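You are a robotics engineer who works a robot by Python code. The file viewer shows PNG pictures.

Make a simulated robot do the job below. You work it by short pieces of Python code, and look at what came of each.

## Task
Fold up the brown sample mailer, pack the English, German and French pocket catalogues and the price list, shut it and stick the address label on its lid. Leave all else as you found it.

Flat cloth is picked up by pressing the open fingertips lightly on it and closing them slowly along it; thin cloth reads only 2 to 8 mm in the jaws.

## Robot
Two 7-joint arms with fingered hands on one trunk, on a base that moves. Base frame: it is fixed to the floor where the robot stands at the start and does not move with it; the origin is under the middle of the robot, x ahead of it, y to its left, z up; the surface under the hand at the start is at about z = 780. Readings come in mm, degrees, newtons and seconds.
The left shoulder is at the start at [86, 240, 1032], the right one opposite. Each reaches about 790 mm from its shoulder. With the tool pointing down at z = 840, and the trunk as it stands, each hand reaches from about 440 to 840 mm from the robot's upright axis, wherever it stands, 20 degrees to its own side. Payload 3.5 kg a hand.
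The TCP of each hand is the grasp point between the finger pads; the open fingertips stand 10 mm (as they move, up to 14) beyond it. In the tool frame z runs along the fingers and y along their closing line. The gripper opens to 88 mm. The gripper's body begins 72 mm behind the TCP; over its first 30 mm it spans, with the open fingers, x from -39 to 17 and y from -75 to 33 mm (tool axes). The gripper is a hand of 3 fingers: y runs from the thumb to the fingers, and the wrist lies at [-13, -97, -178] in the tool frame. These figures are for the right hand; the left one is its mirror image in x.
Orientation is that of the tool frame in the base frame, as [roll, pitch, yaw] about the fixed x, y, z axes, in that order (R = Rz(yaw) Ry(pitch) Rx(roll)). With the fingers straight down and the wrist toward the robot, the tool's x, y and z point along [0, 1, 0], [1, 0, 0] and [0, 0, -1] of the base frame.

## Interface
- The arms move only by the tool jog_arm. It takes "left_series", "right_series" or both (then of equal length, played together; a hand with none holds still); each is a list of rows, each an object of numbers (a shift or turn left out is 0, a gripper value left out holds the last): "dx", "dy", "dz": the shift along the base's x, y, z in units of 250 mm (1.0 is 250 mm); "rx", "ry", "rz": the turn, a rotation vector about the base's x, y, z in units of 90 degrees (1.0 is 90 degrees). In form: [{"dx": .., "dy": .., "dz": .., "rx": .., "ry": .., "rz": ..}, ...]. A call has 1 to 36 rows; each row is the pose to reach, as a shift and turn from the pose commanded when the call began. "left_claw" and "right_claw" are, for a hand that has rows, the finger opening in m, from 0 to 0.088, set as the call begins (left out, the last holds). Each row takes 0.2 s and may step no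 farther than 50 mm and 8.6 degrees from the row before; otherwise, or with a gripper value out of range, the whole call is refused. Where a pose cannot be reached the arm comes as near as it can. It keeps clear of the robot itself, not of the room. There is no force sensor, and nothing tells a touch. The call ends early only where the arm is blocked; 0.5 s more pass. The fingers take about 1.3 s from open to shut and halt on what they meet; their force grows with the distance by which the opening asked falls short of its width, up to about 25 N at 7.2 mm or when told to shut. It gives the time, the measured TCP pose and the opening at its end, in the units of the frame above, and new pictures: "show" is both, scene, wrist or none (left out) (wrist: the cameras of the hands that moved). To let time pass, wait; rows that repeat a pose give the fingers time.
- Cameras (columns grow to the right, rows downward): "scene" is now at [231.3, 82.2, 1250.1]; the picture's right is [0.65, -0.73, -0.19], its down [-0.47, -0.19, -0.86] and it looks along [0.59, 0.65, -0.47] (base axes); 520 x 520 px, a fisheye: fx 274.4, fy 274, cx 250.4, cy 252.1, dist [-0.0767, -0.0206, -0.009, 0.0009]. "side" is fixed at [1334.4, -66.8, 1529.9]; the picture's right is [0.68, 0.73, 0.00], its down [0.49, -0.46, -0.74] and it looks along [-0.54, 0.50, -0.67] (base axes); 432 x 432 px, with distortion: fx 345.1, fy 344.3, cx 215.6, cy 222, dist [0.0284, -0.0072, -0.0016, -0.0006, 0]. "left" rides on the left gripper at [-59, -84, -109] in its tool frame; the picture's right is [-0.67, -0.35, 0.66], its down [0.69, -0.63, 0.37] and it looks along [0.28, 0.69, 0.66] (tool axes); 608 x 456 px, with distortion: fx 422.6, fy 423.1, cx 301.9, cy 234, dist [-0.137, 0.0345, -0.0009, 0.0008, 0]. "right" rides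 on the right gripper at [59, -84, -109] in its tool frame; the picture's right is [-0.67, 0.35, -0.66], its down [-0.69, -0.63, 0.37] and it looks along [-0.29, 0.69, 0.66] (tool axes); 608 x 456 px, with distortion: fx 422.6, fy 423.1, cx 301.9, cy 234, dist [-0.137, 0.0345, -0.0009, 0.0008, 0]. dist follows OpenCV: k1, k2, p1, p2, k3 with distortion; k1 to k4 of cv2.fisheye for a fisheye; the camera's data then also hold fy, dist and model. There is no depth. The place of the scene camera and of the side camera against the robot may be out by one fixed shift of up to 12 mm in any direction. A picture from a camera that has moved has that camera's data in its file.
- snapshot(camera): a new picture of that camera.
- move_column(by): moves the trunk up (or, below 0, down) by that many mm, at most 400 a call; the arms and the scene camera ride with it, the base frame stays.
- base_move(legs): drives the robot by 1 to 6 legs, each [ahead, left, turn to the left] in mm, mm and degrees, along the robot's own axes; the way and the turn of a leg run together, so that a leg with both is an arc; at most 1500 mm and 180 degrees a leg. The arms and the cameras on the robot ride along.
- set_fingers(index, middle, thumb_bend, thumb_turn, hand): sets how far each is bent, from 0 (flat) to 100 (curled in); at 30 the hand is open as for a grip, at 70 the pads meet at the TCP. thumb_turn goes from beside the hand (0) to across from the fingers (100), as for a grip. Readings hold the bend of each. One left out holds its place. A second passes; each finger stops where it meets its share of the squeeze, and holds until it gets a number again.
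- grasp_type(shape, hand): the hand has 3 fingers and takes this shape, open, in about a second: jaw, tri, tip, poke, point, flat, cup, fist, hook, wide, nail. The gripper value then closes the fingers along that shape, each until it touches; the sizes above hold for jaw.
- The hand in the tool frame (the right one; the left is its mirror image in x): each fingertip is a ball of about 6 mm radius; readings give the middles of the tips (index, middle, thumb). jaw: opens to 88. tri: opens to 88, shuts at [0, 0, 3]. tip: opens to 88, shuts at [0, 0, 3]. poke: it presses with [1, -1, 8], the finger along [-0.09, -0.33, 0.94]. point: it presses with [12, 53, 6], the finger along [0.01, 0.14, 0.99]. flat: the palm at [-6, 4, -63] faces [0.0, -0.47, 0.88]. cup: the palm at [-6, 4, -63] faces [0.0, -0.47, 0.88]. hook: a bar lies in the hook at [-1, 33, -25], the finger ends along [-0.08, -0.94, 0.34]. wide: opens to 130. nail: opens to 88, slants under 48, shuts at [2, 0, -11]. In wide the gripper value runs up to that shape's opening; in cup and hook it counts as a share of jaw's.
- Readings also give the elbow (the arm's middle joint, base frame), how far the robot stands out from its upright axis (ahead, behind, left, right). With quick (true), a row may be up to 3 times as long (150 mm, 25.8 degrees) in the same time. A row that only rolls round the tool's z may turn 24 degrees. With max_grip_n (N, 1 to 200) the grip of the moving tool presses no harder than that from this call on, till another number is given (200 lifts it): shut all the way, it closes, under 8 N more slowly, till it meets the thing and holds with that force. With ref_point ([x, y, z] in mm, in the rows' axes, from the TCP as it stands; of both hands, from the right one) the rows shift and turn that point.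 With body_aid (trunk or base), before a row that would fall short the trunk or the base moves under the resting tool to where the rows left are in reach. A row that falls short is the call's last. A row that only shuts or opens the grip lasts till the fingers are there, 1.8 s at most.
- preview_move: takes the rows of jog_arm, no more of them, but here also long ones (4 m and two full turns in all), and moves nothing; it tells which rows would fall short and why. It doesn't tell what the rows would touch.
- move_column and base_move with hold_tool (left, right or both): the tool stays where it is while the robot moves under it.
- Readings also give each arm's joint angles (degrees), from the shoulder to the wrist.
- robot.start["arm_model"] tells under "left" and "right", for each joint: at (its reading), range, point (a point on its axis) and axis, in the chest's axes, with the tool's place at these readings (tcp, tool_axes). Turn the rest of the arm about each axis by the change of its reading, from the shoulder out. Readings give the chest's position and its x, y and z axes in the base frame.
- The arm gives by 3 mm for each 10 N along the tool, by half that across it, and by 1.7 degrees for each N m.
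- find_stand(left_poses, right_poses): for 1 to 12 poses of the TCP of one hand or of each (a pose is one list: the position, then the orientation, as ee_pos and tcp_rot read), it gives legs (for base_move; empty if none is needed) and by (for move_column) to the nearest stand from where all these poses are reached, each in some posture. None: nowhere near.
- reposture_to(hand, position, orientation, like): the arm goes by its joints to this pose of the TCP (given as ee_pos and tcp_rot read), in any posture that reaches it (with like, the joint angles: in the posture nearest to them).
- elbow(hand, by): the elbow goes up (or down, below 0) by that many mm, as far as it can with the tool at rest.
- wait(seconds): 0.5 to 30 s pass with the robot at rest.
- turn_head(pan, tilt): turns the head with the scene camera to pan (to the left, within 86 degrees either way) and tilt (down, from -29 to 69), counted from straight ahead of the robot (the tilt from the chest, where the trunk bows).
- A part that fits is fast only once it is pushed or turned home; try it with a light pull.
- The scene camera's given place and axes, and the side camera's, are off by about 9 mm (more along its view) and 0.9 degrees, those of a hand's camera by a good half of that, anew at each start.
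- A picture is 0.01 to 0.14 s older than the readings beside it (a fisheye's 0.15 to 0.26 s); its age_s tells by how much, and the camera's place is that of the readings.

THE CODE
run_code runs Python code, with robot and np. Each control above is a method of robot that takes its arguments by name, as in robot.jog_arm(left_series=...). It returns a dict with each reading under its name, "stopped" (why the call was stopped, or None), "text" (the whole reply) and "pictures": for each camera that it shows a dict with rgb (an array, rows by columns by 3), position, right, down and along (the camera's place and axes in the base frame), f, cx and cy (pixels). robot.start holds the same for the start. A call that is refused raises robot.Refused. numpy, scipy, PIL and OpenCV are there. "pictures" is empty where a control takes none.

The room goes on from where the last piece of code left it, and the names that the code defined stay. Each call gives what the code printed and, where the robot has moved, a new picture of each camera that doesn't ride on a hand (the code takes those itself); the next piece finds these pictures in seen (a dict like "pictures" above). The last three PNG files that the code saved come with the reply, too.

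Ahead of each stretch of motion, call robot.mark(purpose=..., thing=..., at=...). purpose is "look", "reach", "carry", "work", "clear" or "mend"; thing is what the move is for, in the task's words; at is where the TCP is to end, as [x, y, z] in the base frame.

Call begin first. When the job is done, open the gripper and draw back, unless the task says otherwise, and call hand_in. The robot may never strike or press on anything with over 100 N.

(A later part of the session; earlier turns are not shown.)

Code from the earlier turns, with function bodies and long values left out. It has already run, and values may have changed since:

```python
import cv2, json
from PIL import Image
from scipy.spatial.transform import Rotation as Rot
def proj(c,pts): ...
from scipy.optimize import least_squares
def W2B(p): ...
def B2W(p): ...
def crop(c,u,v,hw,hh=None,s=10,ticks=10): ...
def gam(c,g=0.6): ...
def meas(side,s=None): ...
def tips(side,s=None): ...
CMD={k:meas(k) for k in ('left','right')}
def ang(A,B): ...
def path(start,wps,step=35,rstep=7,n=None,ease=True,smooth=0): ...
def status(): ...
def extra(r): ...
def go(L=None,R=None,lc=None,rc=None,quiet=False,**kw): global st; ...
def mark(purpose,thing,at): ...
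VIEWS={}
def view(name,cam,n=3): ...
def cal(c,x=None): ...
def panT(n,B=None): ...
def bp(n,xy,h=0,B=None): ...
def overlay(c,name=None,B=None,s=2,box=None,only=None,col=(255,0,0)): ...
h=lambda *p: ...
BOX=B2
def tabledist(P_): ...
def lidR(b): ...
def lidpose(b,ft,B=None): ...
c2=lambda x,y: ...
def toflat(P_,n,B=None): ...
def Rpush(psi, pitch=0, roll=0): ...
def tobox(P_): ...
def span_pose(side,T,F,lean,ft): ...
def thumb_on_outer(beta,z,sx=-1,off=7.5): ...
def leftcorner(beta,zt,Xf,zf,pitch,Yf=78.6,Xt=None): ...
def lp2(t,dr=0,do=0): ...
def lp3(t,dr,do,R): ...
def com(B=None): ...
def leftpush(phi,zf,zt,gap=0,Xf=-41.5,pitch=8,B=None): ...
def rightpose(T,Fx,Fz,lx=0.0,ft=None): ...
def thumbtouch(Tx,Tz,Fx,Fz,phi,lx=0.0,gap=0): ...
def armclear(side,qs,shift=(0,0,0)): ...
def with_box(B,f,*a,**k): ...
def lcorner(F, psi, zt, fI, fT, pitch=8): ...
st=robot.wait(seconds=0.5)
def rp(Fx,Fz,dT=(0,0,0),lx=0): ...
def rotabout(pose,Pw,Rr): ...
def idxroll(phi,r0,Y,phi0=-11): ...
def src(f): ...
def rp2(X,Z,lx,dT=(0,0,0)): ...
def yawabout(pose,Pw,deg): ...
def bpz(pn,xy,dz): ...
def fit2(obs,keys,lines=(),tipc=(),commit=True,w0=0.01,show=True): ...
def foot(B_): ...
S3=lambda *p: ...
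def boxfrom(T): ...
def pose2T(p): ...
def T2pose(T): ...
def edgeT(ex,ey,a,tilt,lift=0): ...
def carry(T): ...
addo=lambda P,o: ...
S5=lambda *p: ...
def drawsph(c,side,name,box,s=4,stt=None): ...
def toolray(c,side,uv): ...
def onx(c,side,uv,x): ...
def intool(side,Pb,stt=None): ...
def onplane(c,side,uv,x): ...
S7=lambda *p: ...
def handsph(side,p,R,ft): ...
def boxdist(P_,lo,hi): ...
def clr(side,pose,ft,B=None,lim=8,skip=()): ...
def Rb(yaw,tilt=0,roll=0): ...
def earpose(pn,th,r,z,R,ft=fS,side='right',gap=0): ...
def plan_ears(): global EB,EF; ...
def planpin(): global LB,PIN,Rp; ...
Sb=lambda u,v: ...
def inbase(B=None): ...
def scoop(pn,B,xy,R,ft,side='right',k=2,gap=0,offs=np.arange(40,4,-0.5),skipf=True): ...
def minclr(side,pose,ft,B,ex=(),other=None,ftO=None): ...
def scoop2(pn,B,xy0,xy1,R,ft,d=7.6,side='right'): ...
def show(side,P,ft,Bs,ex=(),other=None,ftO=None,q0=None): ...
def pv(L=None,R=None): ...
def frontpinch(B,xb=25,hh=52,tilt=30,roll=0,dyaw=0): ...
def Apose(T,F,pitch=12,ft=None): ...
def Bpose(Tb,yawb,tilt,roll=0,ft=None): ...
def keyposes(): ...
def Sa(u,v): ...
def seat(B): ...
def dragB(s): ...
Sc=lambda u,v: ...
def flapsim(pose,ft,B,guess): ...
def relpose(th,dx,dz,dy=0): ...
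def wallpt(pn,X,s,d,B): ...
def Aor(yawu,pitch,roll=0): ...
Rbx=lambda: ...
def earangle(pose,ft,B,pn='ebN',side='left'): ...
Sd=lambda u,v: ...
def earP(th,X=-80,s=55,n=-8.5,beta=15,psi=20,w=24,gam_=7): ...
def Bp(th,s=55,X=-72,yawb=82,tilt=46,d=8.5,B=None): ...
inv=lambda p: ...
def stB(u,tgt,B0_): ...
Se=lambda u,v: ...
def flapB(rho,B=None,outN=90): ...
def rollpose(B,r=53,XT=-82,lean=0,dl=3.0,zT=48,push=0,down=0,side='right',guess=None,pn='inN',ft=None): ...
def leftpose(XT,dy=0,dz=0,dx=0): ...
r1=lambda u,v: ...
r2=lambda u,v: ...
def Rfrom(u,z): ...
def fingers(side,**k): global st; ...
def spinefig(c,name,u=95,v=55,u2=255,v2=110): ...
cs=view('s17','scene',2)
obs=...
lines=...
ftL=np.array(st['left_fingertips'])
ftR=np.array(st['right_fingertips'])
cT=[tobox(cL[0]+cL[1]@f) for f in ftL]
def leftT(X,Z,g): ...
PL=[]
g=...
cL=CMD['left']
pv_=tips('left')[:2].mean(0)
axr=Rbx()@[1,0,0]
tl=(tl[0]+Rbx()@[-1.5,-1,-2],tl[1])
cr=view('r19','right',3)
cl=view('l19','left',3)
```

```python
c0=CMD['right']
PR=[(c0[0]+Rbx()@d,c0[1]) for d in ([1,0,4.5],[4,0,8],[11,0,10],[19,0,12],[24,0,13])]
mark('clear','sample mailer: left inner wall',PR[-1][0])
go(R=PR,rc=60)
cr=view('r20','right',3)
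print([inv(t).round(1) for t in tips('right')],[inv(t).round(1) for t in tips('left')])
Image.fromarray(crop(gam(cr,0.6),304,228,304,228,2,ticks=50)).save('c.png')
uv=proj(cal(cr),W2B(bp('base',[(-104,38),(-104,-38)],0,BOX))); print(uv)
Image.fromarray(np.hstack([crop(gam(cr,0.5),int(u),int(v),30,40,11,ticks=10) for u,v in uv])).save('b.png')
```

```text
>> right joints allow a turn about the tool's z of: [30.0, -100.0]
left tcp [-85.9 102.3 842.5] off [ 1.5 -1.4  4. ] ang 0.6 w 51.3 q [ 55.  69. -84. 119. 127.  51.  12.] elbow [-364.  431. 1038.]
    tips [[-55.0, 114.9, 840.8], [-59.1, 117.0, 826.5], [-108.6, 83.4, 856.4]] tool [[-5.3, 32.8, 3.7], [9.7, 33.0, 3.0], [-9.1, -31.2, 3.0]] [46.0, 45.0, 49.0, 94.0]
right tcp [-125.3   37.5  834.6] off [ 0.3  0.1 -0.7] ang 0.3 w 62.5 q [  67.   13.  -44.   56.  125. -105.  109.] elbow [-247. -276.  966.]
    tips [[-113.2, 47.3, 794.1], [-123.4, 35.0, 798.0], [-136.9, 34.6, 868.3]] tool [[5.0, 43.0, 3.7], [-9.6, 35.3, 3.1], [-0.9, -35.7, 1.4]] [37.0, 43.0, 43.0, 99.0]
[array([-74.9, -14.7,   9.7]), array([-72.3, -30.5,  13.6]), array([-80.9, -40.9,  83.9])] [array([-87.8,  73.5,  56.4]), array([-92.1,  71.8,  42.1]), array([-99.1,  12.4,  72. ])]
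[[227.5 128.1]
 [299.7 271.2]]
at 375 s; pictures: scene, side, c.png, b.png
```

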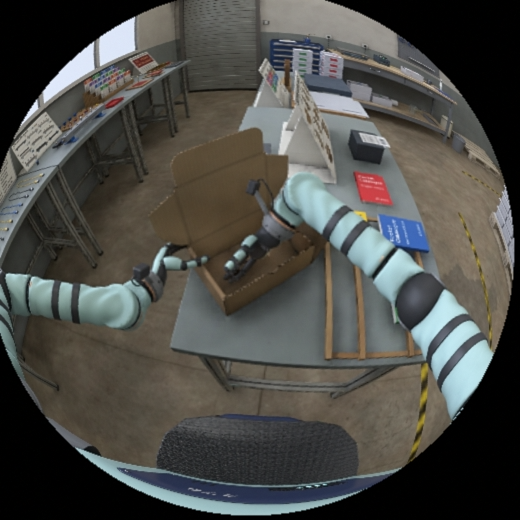

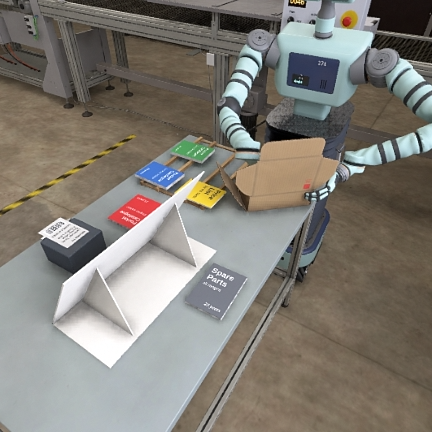

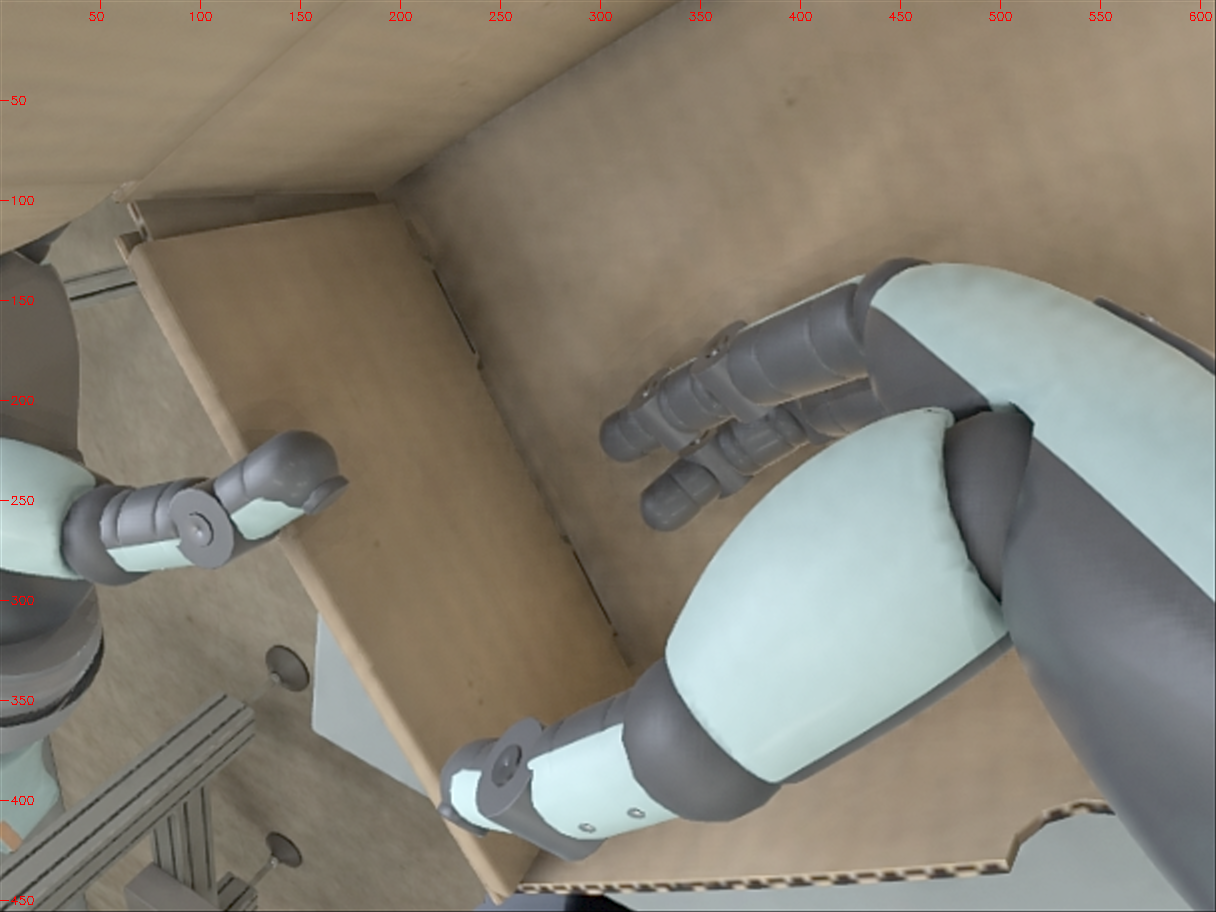

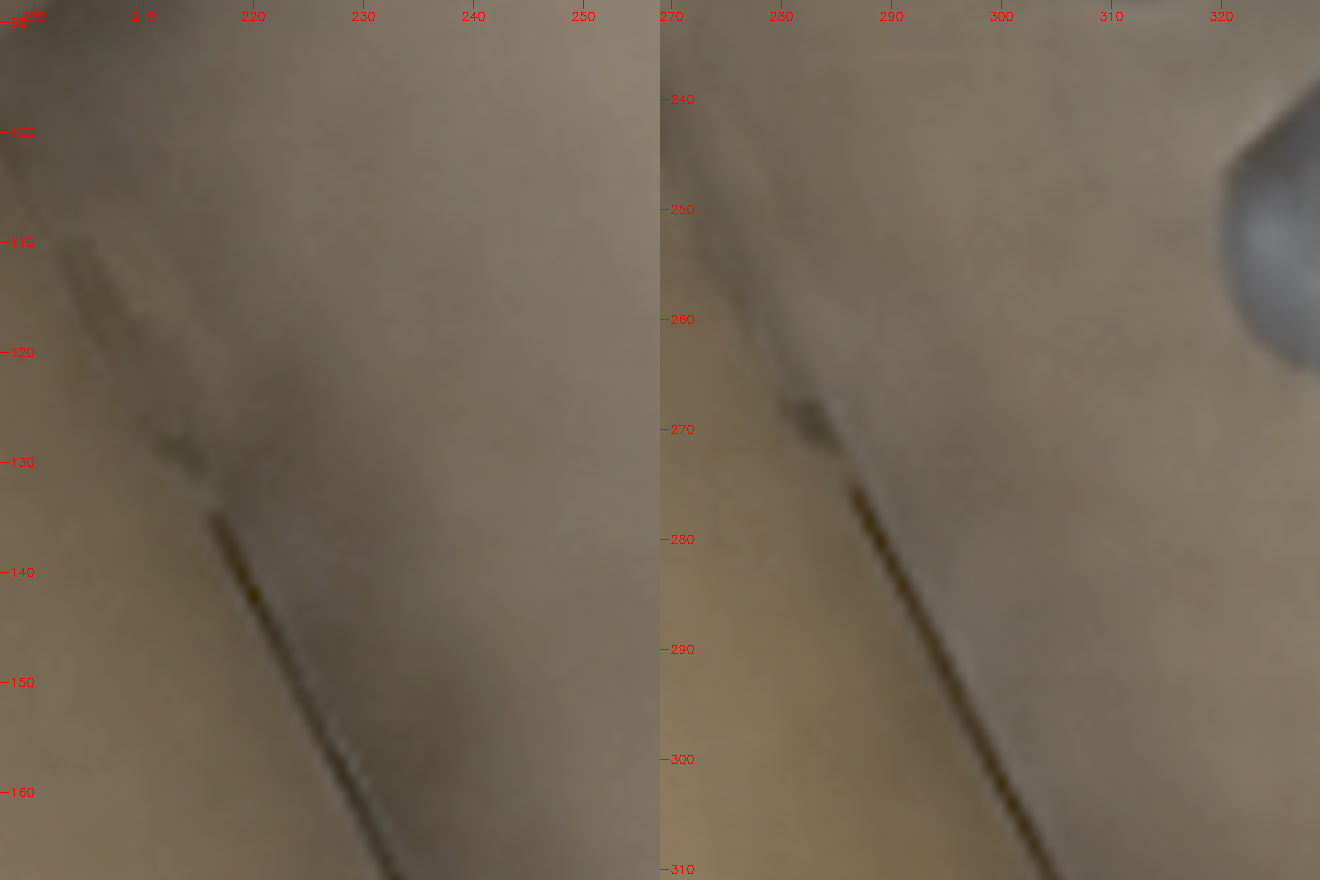

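```python
import matplotlib
```

```text
Traceback (most recent call last):
  File "code237", line 1, in <module>
    import matplotlib
ModuleNotFoundError: No module named 'matplotlib'
at 375 s; pictures: none, as the robot has not moved
```

```python
from scipy.ndimage import map_coordinates
def angprof(c,a_deg,Y0,Y1,B,a0=35,a1=80,n=1400,ny=60):
    """picture resampled over (depression angle in the box X-Z plane, box Y on the wall plane)"""
    cc=cal(c); Tb=np.linalg.inv(panT('base',dict(B,a=a_deg,pitch=0,roll=0))); C=(Tb@np.r_[B2W(cc['position']),1])[:3]
    A=np.radians(np.linspace(a0,a1,n)); Ys=np.linspace(Y0,Y1,ny); d=(C[0]+104)
    Pts=np.stack(np.broadcast_arrays(-104+0*A[None],Ys[:,None],C[2]-d*np.tan(A)[None]),-1)
    W=Pts.reshape(-1,3)@np.linalg.inv(Tb)[:3,:3].T+np.linalg.inv(Tb)[:3,3]; uv=proj(cc,W2B(W))
    im=np.asarray(c['rgb']).astype(float)
    return np.stack([map_coordinates(im[...,k],[uv[:,1],uv[:,0]],order=3).reshape(ny,n) for k in range(3)],-1),C
rows=[]
for nm in ('r14','r15','r16','r17','r18','r19','r20'):
    im,C=angprof(VIEWS[nm],-49,18,75,BOX,a0=42,a1=72,n=1500,ny=130); print(nm,C.round(1))
    im=(255*np.clip(im/255,0,1)**0.5).astype(np.uint8); cv2.putText(im,nm,(5,20),0,0.6,(255,0,0),1); rows.append(im)
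o=np.vstack(rows)
for k in range(0,31,2): cv2.putText(o,str(42+k),(k*50,o.shape[0]-3),0,0.4,(255,0,0),1)
Image.fromarray(o).save('a.png')
```

```text
r14 [-16.1  17.3 167.5]
r15 [-16.8  17.4 169.5]
r16 [-16.1  18.1 163.1]
r17 [-16.7  17.8 162.3]
r18 [-16.5  17.  159.6]
r19 [-16.7  16.9 159.5]
r20 [  7.3  18.5 165.8]
at 375 s; pictures: a.png
```

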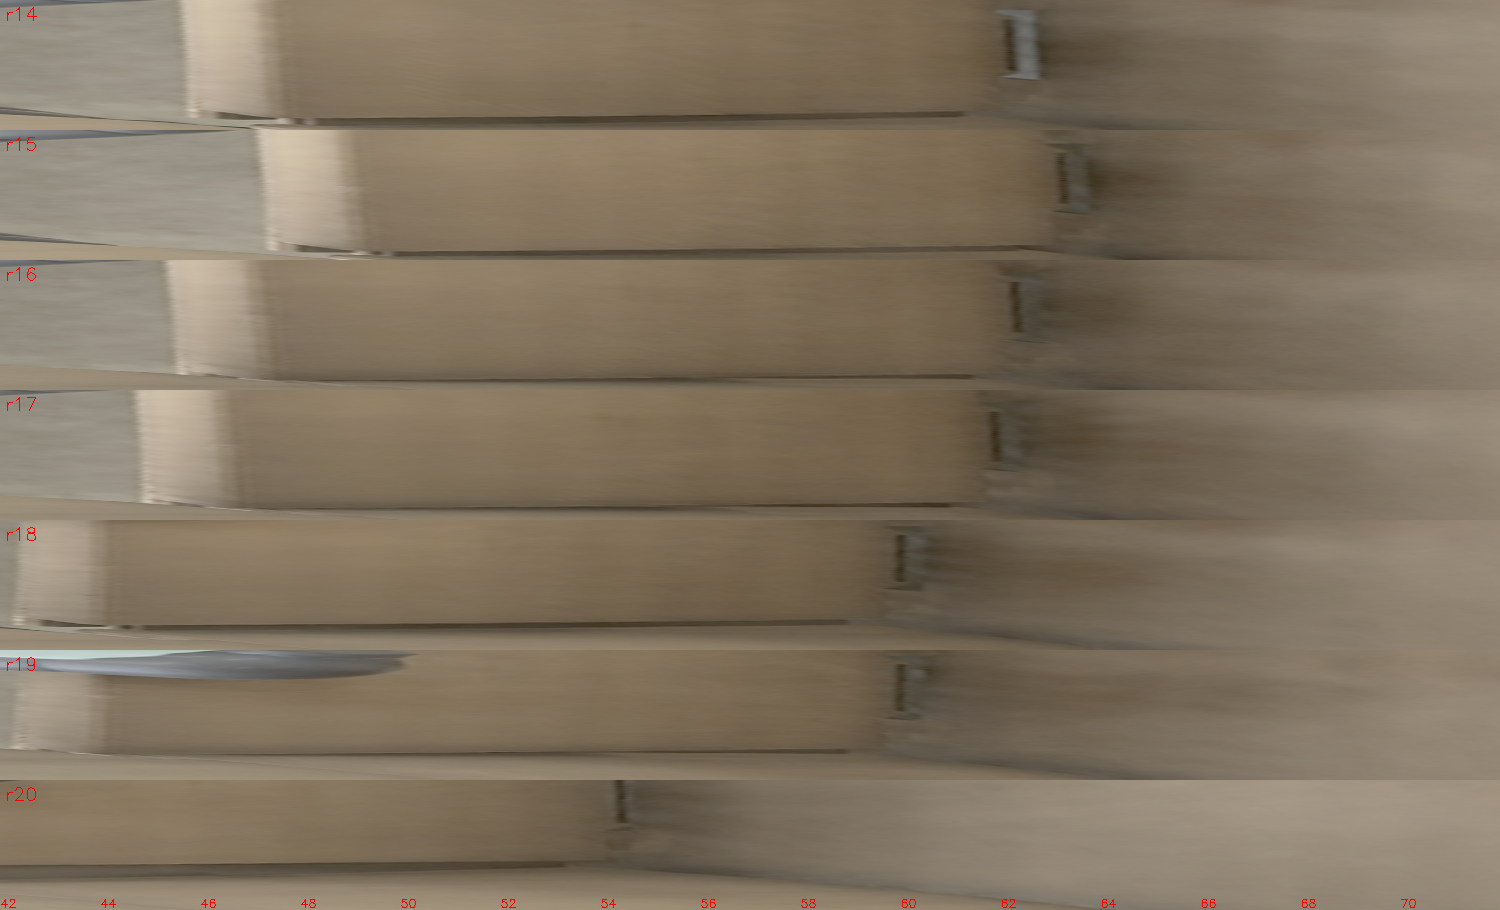

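```python
status()
sc=view('s30','scene',3); sd=view('d30','side',3); hl=view('l30','left',2); hr=view('r30','right',2)
Image.fromarray(crop(gam(sc,0.8),235,222,115,100,5,20)).save('Sa.png')
Image.fromarray(crop(gam(sd,0.8),265,190,90,70,6,20)).save('Sb.png')
a=crop(gam(hl,0.7),304,228,304,228,1.5,50); b=crop(gam(hr,0.7),304,228,304,228,1.5,50)
Image.fromarray(np.vstack([a,b])).save('h.png')
```

```text
left tcp [-85.9 102.3 842.5] off [ 1.5 -1.4  4. ] ang 0.6 w 51.3 q [ 55.  69. -84. 119. 127.  51.  12.] elbow [-364.  431. 1038.]
    tips [[-55.0, 114.9, 840.8], [-59.1, 117.0, 826.5], [-108.6, 83.4, 856.4]] tool [[-5.3, 32.8, 3.7], [9.7, 33.0, 3.0], [-9.1, -31.2, 3.0]] [46.0, 45.0, 49.0, 94.0]
right tcp [-125.3   37.5  834.6] off [ 0.3  0.1 -0.7] ang 0.3 w 62.5 q [  67.   13.  -44.   56.  125. -105.  109.] elbow [-247. -276.  966.]
    tips [[-113.2, 47.3, 794.1], [-123.4, 35.0, 798.0], [-136.9, 34.6, 868.3]] tool [[5.0, 43.0, 3.7], [-9.6, 35.3, 3.1], [-0.9, -35.7, 1.4]] [37.0, 43.0, 43.0, 99.0]
at 375 s; pictures: Sa.png, Sb.png, h.png
```

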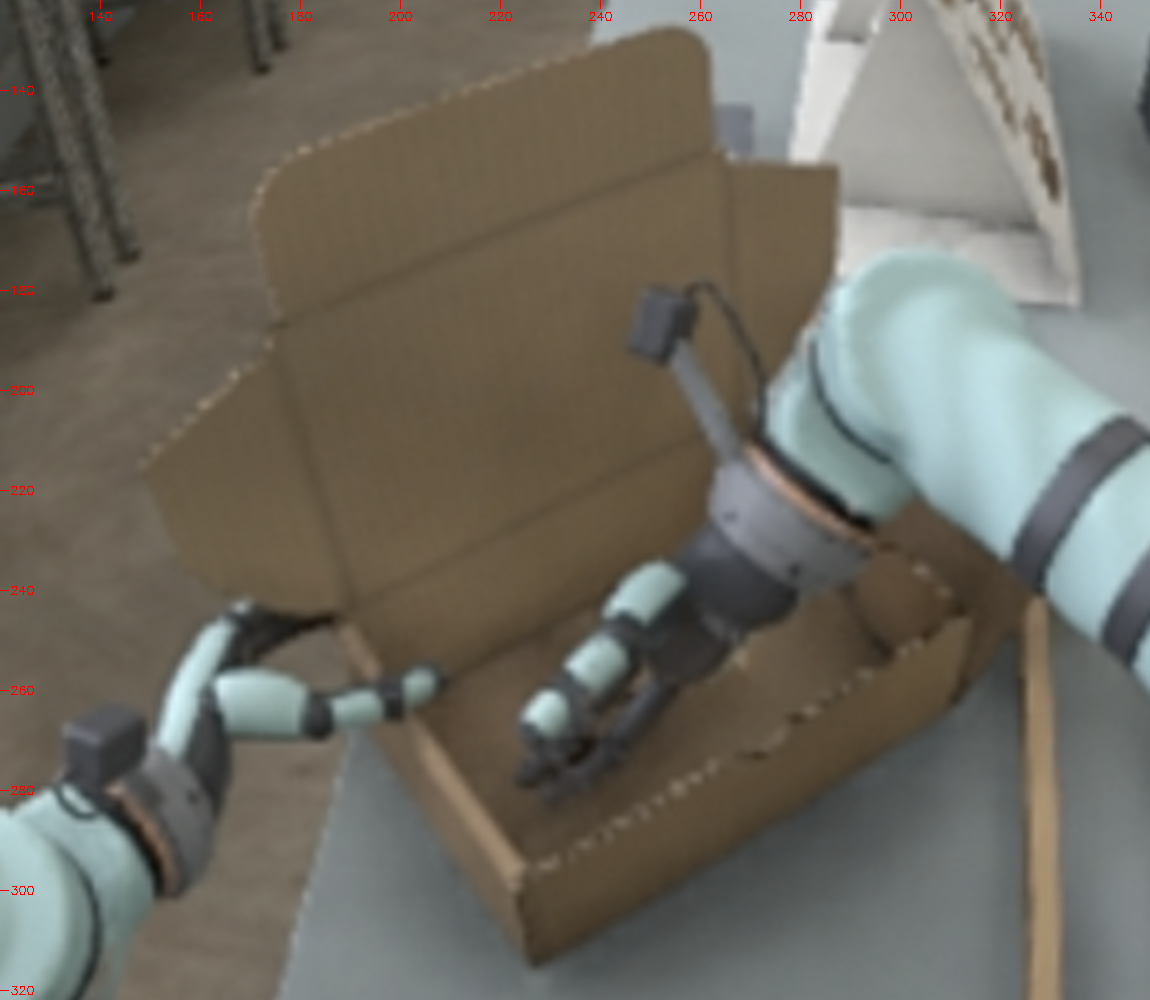

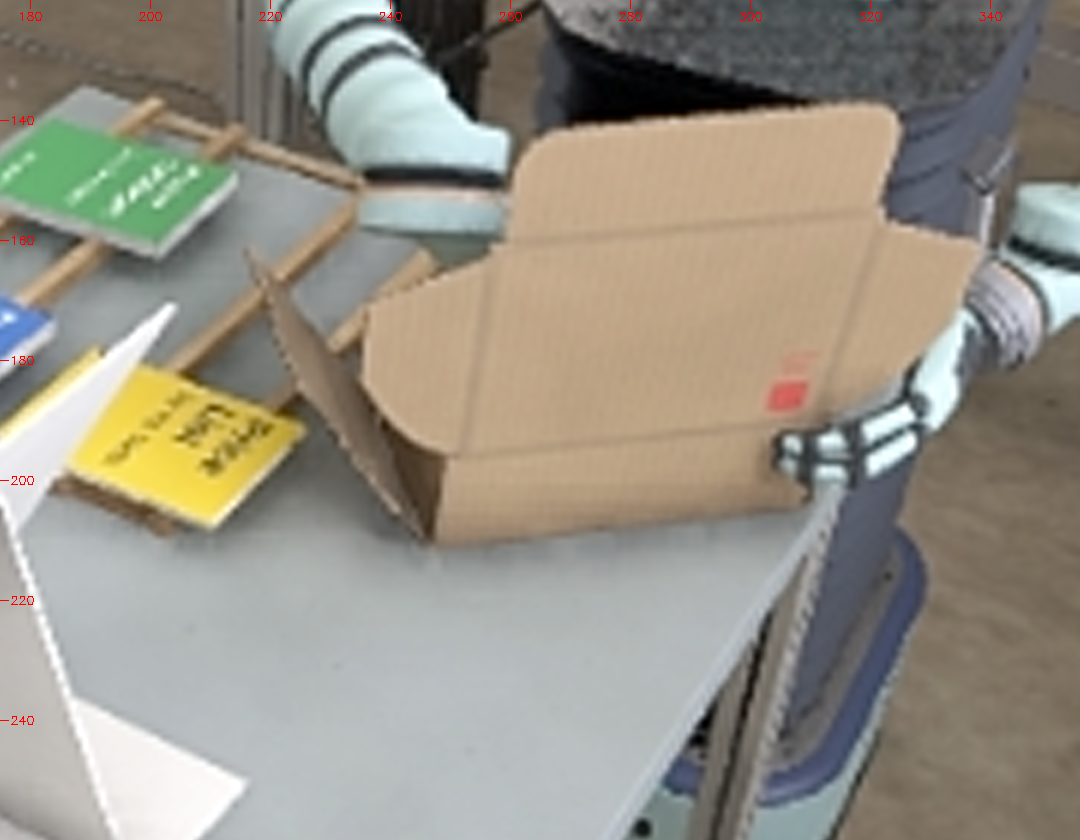

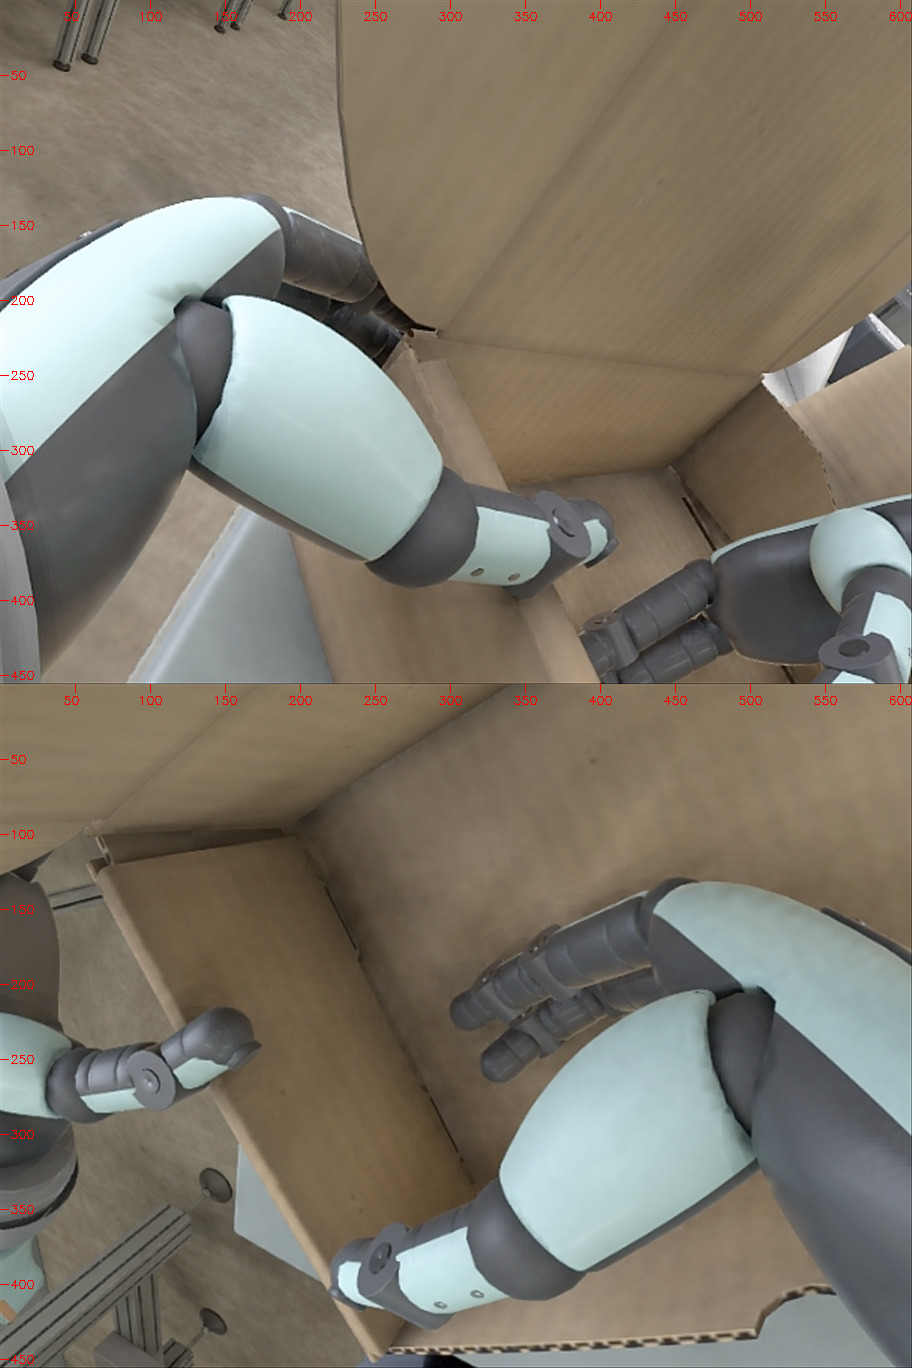

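```python
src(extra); print(st['text'])
Image.fromarray(crop(gam(hr,0.6),262,210,75,125,5,20)).save('h.png')
overlay(gam(sc,0.8),'Sa.png',None,5,(120,122,350,322))
overlay(gam(hr,0.7),'Sb.png',None,2);
```

```text
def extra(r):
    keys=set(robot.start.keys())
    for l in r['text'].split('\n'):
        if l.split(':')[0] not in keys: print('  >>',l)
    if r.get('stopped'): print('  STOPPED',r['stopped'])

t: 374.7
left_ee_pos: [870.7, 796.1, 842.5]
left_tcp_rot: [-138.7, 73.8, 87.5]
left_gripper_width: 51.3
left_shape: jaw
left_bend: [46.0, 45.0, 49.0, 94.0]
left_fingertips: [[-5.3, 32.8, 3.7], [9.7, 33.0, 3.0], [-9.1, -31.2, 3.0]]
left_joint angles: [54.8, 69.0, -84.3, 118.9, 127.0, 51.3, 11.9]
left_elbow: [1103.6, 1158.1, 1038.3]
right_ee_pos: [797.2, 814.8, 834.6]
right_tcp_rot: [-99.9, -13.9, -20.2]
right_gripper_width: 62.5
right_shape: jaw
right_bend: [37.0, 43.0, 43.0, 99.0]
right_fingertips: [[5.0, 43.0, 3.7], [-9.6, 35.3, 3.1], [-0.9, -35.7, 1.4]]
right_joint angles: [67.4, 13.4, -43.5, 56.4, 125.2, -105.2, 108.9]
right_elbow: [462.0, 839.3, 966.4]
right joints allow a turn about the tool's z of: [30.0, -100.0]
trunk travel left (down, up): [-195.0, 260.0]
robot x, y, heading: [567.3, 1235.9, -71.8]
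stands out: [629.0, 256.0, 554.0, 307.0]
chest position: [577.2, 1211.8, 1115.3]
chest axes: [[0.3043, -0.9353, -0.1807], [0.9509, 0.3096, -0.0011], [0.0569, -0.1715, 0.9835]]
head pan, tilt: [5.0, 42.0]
at 375 s; pictures: h.png, Sa.png, Sb.png
```

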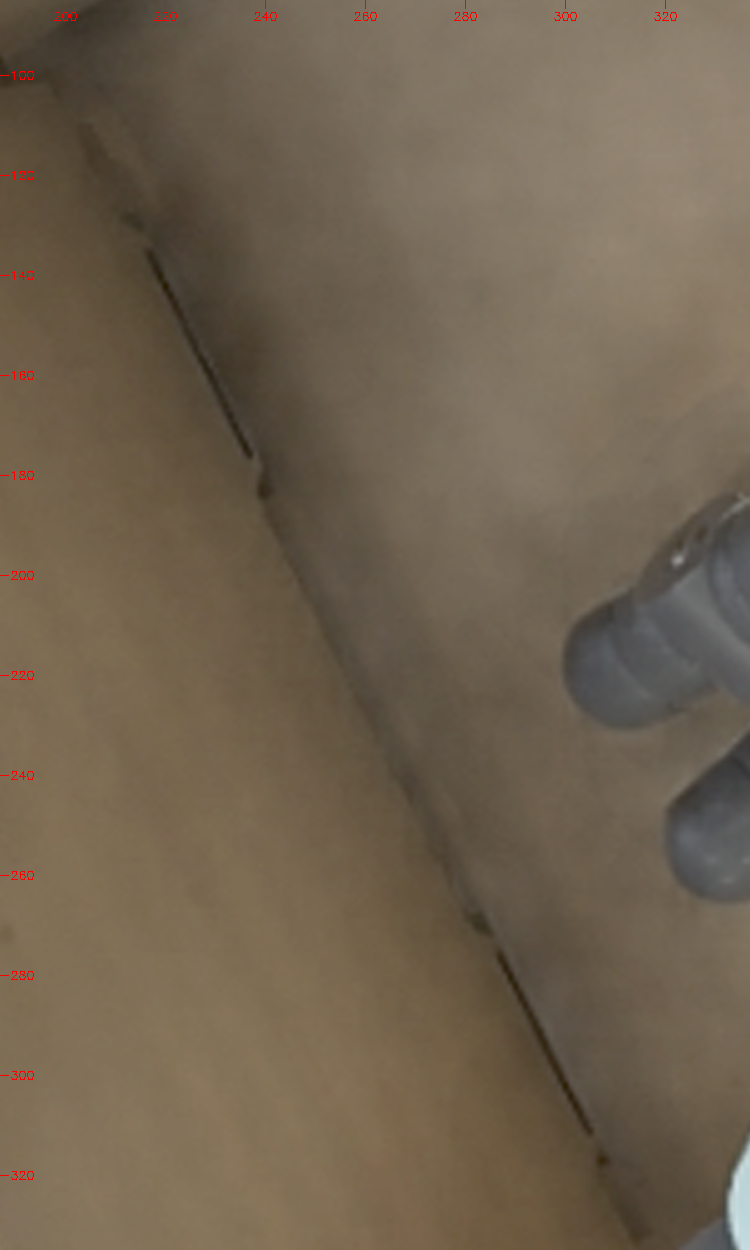

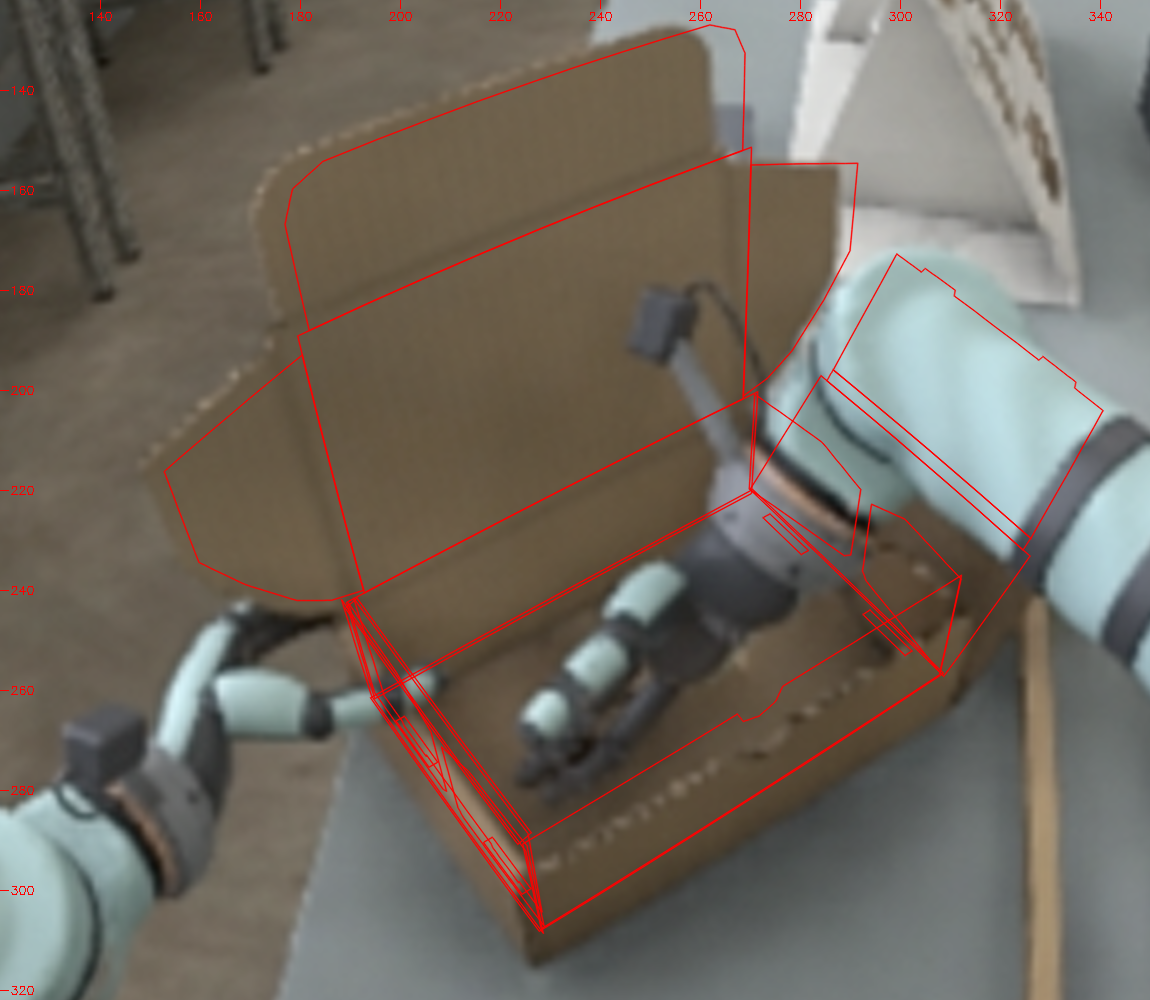

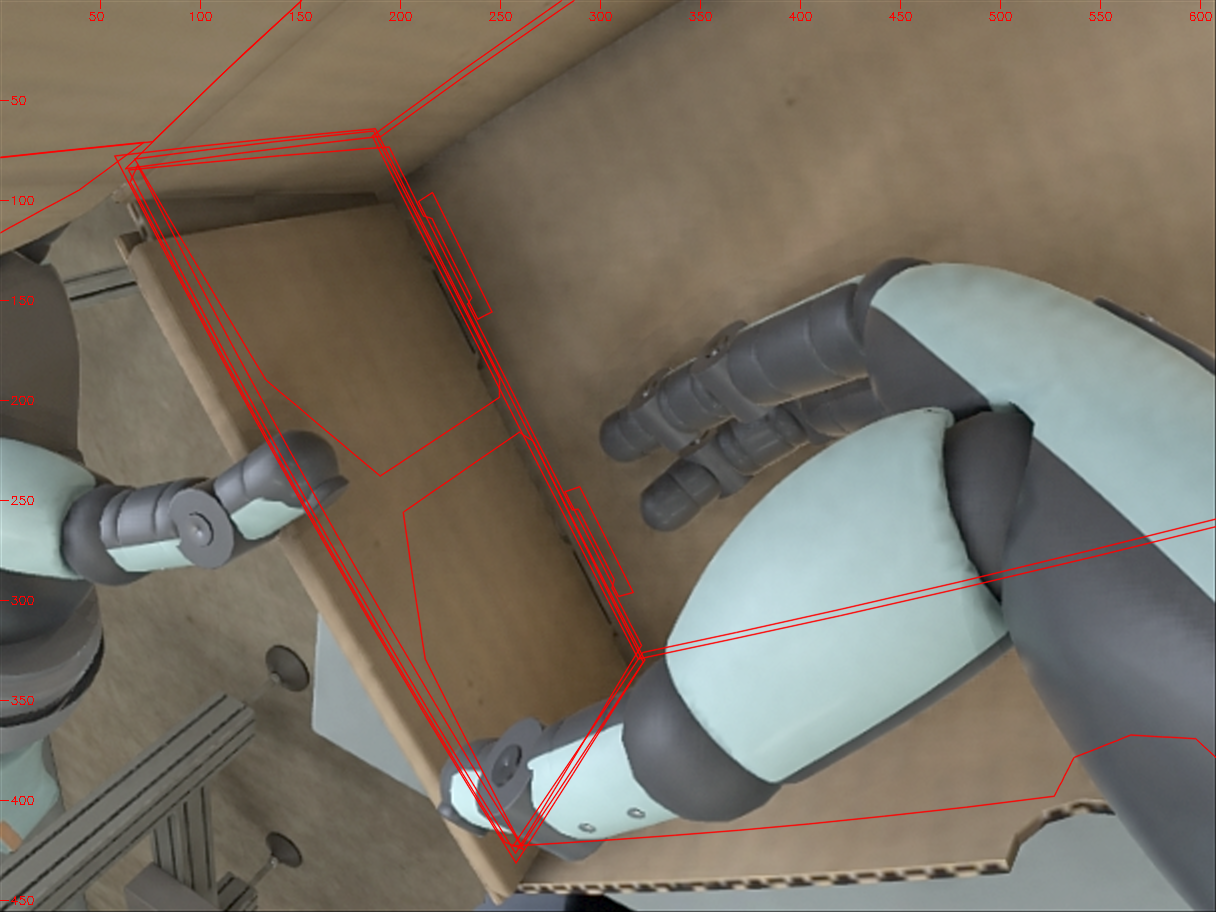

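```python
obs=[(hr,('base',(-102.3,53),0),(213.5,128.5)),(hr,('base',(-102.3,23),0),(239.8,183.5)),(hr,('base',(-102.3,-23),0),(283,270)),(hr,('base',(-102.3,-53),0),(307.5,317.3)),
     (sc,('front',(108.2,-140.5),-1),(313.6,245.6)),(sc,('front',(-108.2,-140.5),-1),(225,297.5)),
     (sc,('base',(-111,-73),-3),(226.7,315.3)),
     (sd,('base',(110,73),-3),(247.3,210.7)),(sd,('back',(108.2,141.3),-2.7),(249.2,195.7)),
     (sc,('lid',(99.5,280.8),0),(265.3,153)),(sc,('lid',(-99.5,280.8),0),(175,187.3)),
     (hr,('front',(-11,-140.5),-1),(505,432)),
     (hl,('back',(108.2,141.3),0),(508,250))]
lines=[(hr,('base',(-100,70),(100,70),0),(204,87)),(hr,('base',(-100,70),(100,70),0),(340,1))]
B=fit2(obs,['x','y','a','front','back','lid'],lines,commit=True)
overlay(gam(sc,0.8),'Sa.png',None,5,(120,122,350,322))
overlay(gam(hr,0.7),'Sb.png',None,2);
overlay(gam(hl,0.7),'h.png',None,2);
print(tobox(B2W(cal(hr)['position'])), tobox(tips('left')).round(1), tobox(tips('right')).round(1))
```

```text
{'x': -67.7, 'y': -0.2, 'a': -49.4, 'front': 91.5, 'back': 85.2, 'lid': -0.1} resid [[-1.0, -1.8], [1.5, 0.8], [0.6, -2.1], [1.9, 0.9], [-0.5, -2.7], [-1.6, 0.5], [0.1, 0.9], [-0.0, 1.8], [0.6, 0.8], [-0.2, -1.3], [-1.4, 2.3], [-1.5, 1.1], [2.2, -1.7]] [-0.8, -0.1]
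[ 16.3  30.1 167.8] [[-79.1  84.6  58.4]
 [-83.3  82.9  44.1]
 [-90.   23.4  74. ]] [[-65.6  -3.5  11.7]
 [-62.9 -19.3  15.6]
 [-71.5 -29.8  85.9]]
at 375 s; pictures: Sa.png, Sb.png, h.png
```

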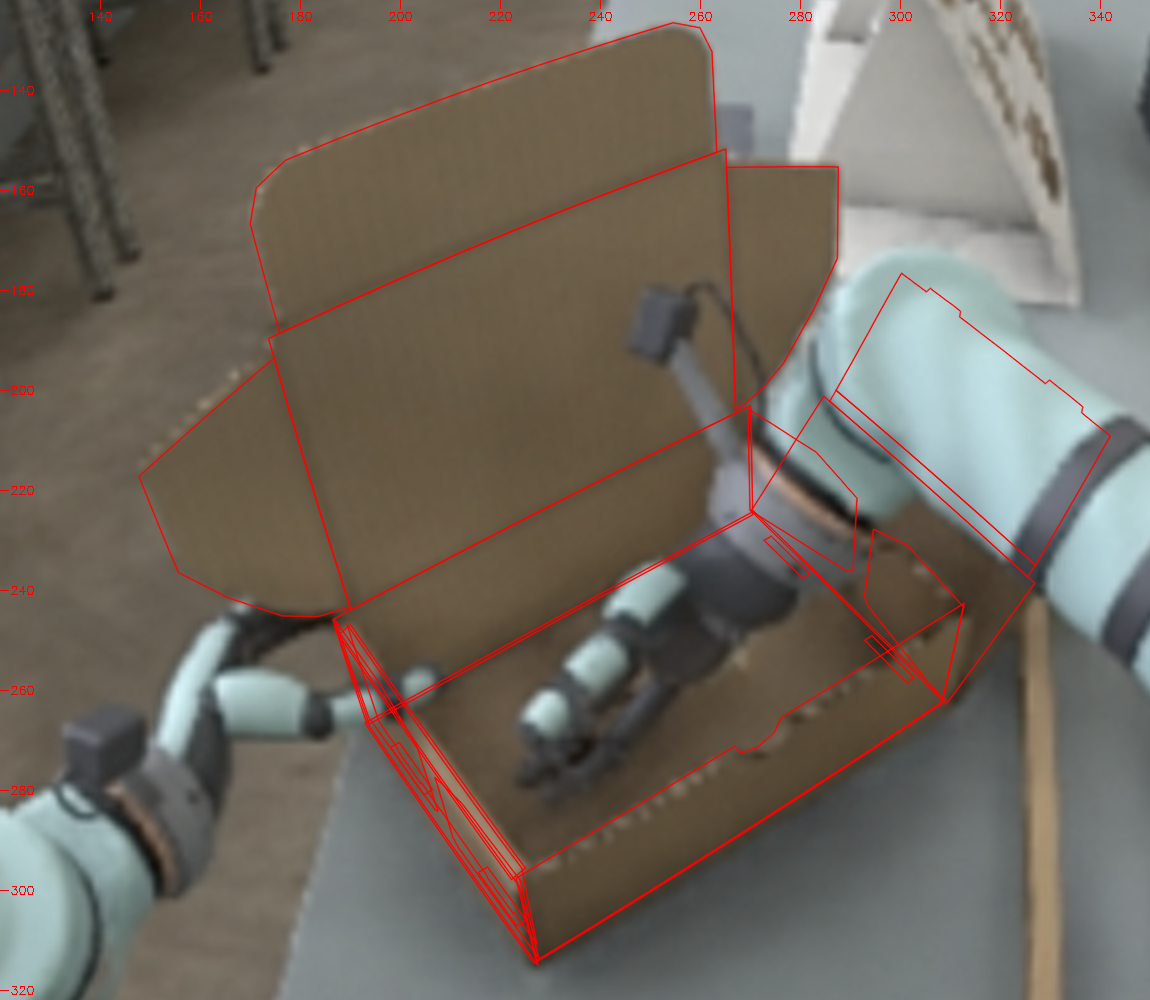

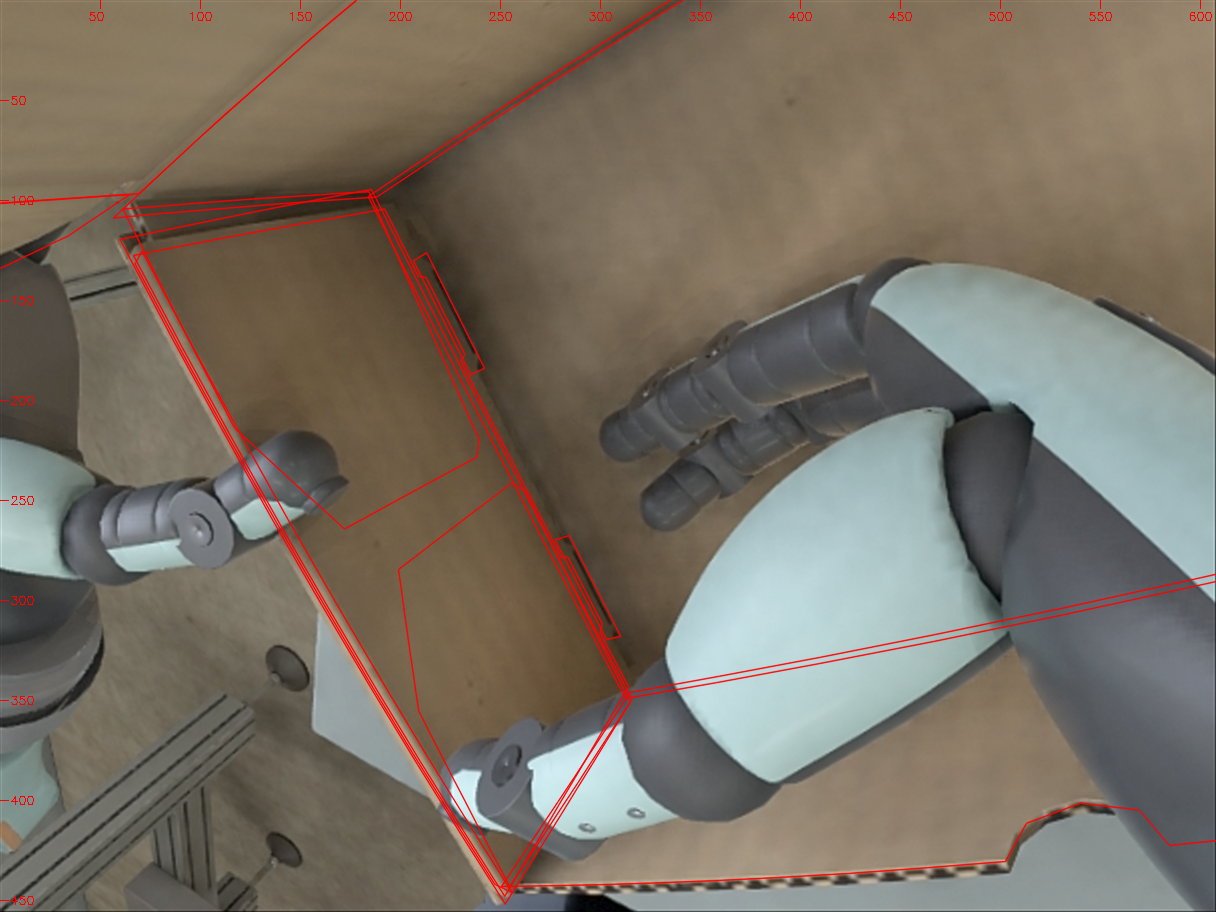

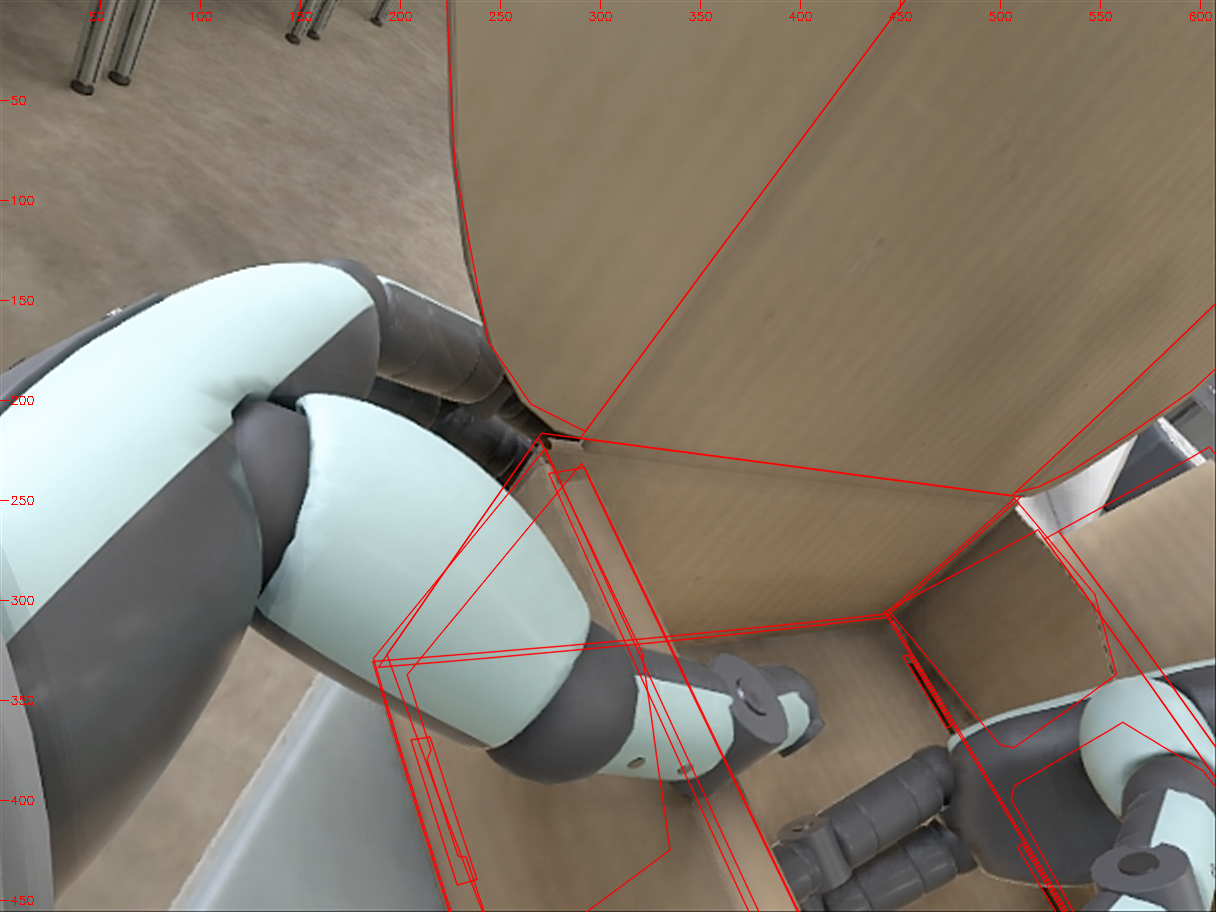

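```python
Image.fromarray(crop(gam(hl,0.8),290,245,45,45,12,10)).save('Sa.png')
Image.fromarray(crop(gam(hr,0.7),80,120,40,40,12,10)).save('Sb.png')
Image.fromarray(crop(gam(hr,0.7),255,425,40,30,12,10)).save('h.png')
print(tobox(B2W(cal(hl)['position'])))
print(list(VIEWS.keys()))
```

```text
[-196.3   -2.4  149.1]
['R3', 'L3', 'C3', 'S1', 'R4', 'L4', 'C4', 'L5', 'R5', 'L6', 'R6', 'L7', 'L8', 'R8', 'C8', 'R9', 'S9', 'C9', 'R10', 'R11', 'L11', 'S11', 'C11', 'R12', 'L12', 'L13', 'R13', 'R14', 'L14', 'C14', 'R15', 'L15', 'C15', 'R16', 'R17', 'C17', 'L17', 'S17', 'R18', 'L18', 'C18', 'R19', 'L19', 'C19', 'R20', 'L20', 'C20', 'S20', 'L21', 'C21', 'S21', 'L22', 'C22', 'L23', 'L24', 'C24', 'S24', 's0', 'd0', 's1', 'd1', 'l1', 'r1', 'l2', 's2', 'r2', 'r3', 'l3', 'c5a', 'c3a', 'cra', 'cla', 'l0', 'r0', 'd2', 's3', 'd3', 'l4', 's4', 'd4', 'r4', 'l5', 's5', 'd5', 'r5', 'l6', 's6', 'l7', 's7', 'r7', 'l8', 's8', 'r8', 'l9', 'r9', 'l10', 'r10', 's10', 'd10', 'l11', 'r11', 's11', 'd11', 'l12', 'r12', 's12', 'r13', 'd13', 's13', 'l13', 'r14', 's14', 'r15', 'r16', 'r17', 's17', 'r18', 'l18', 'r19', 'l19', 'r20', 's30', 'd30', 'l30', 'r30']
at 375 s; pictures: Sa.png, Sb.png, h.png
```

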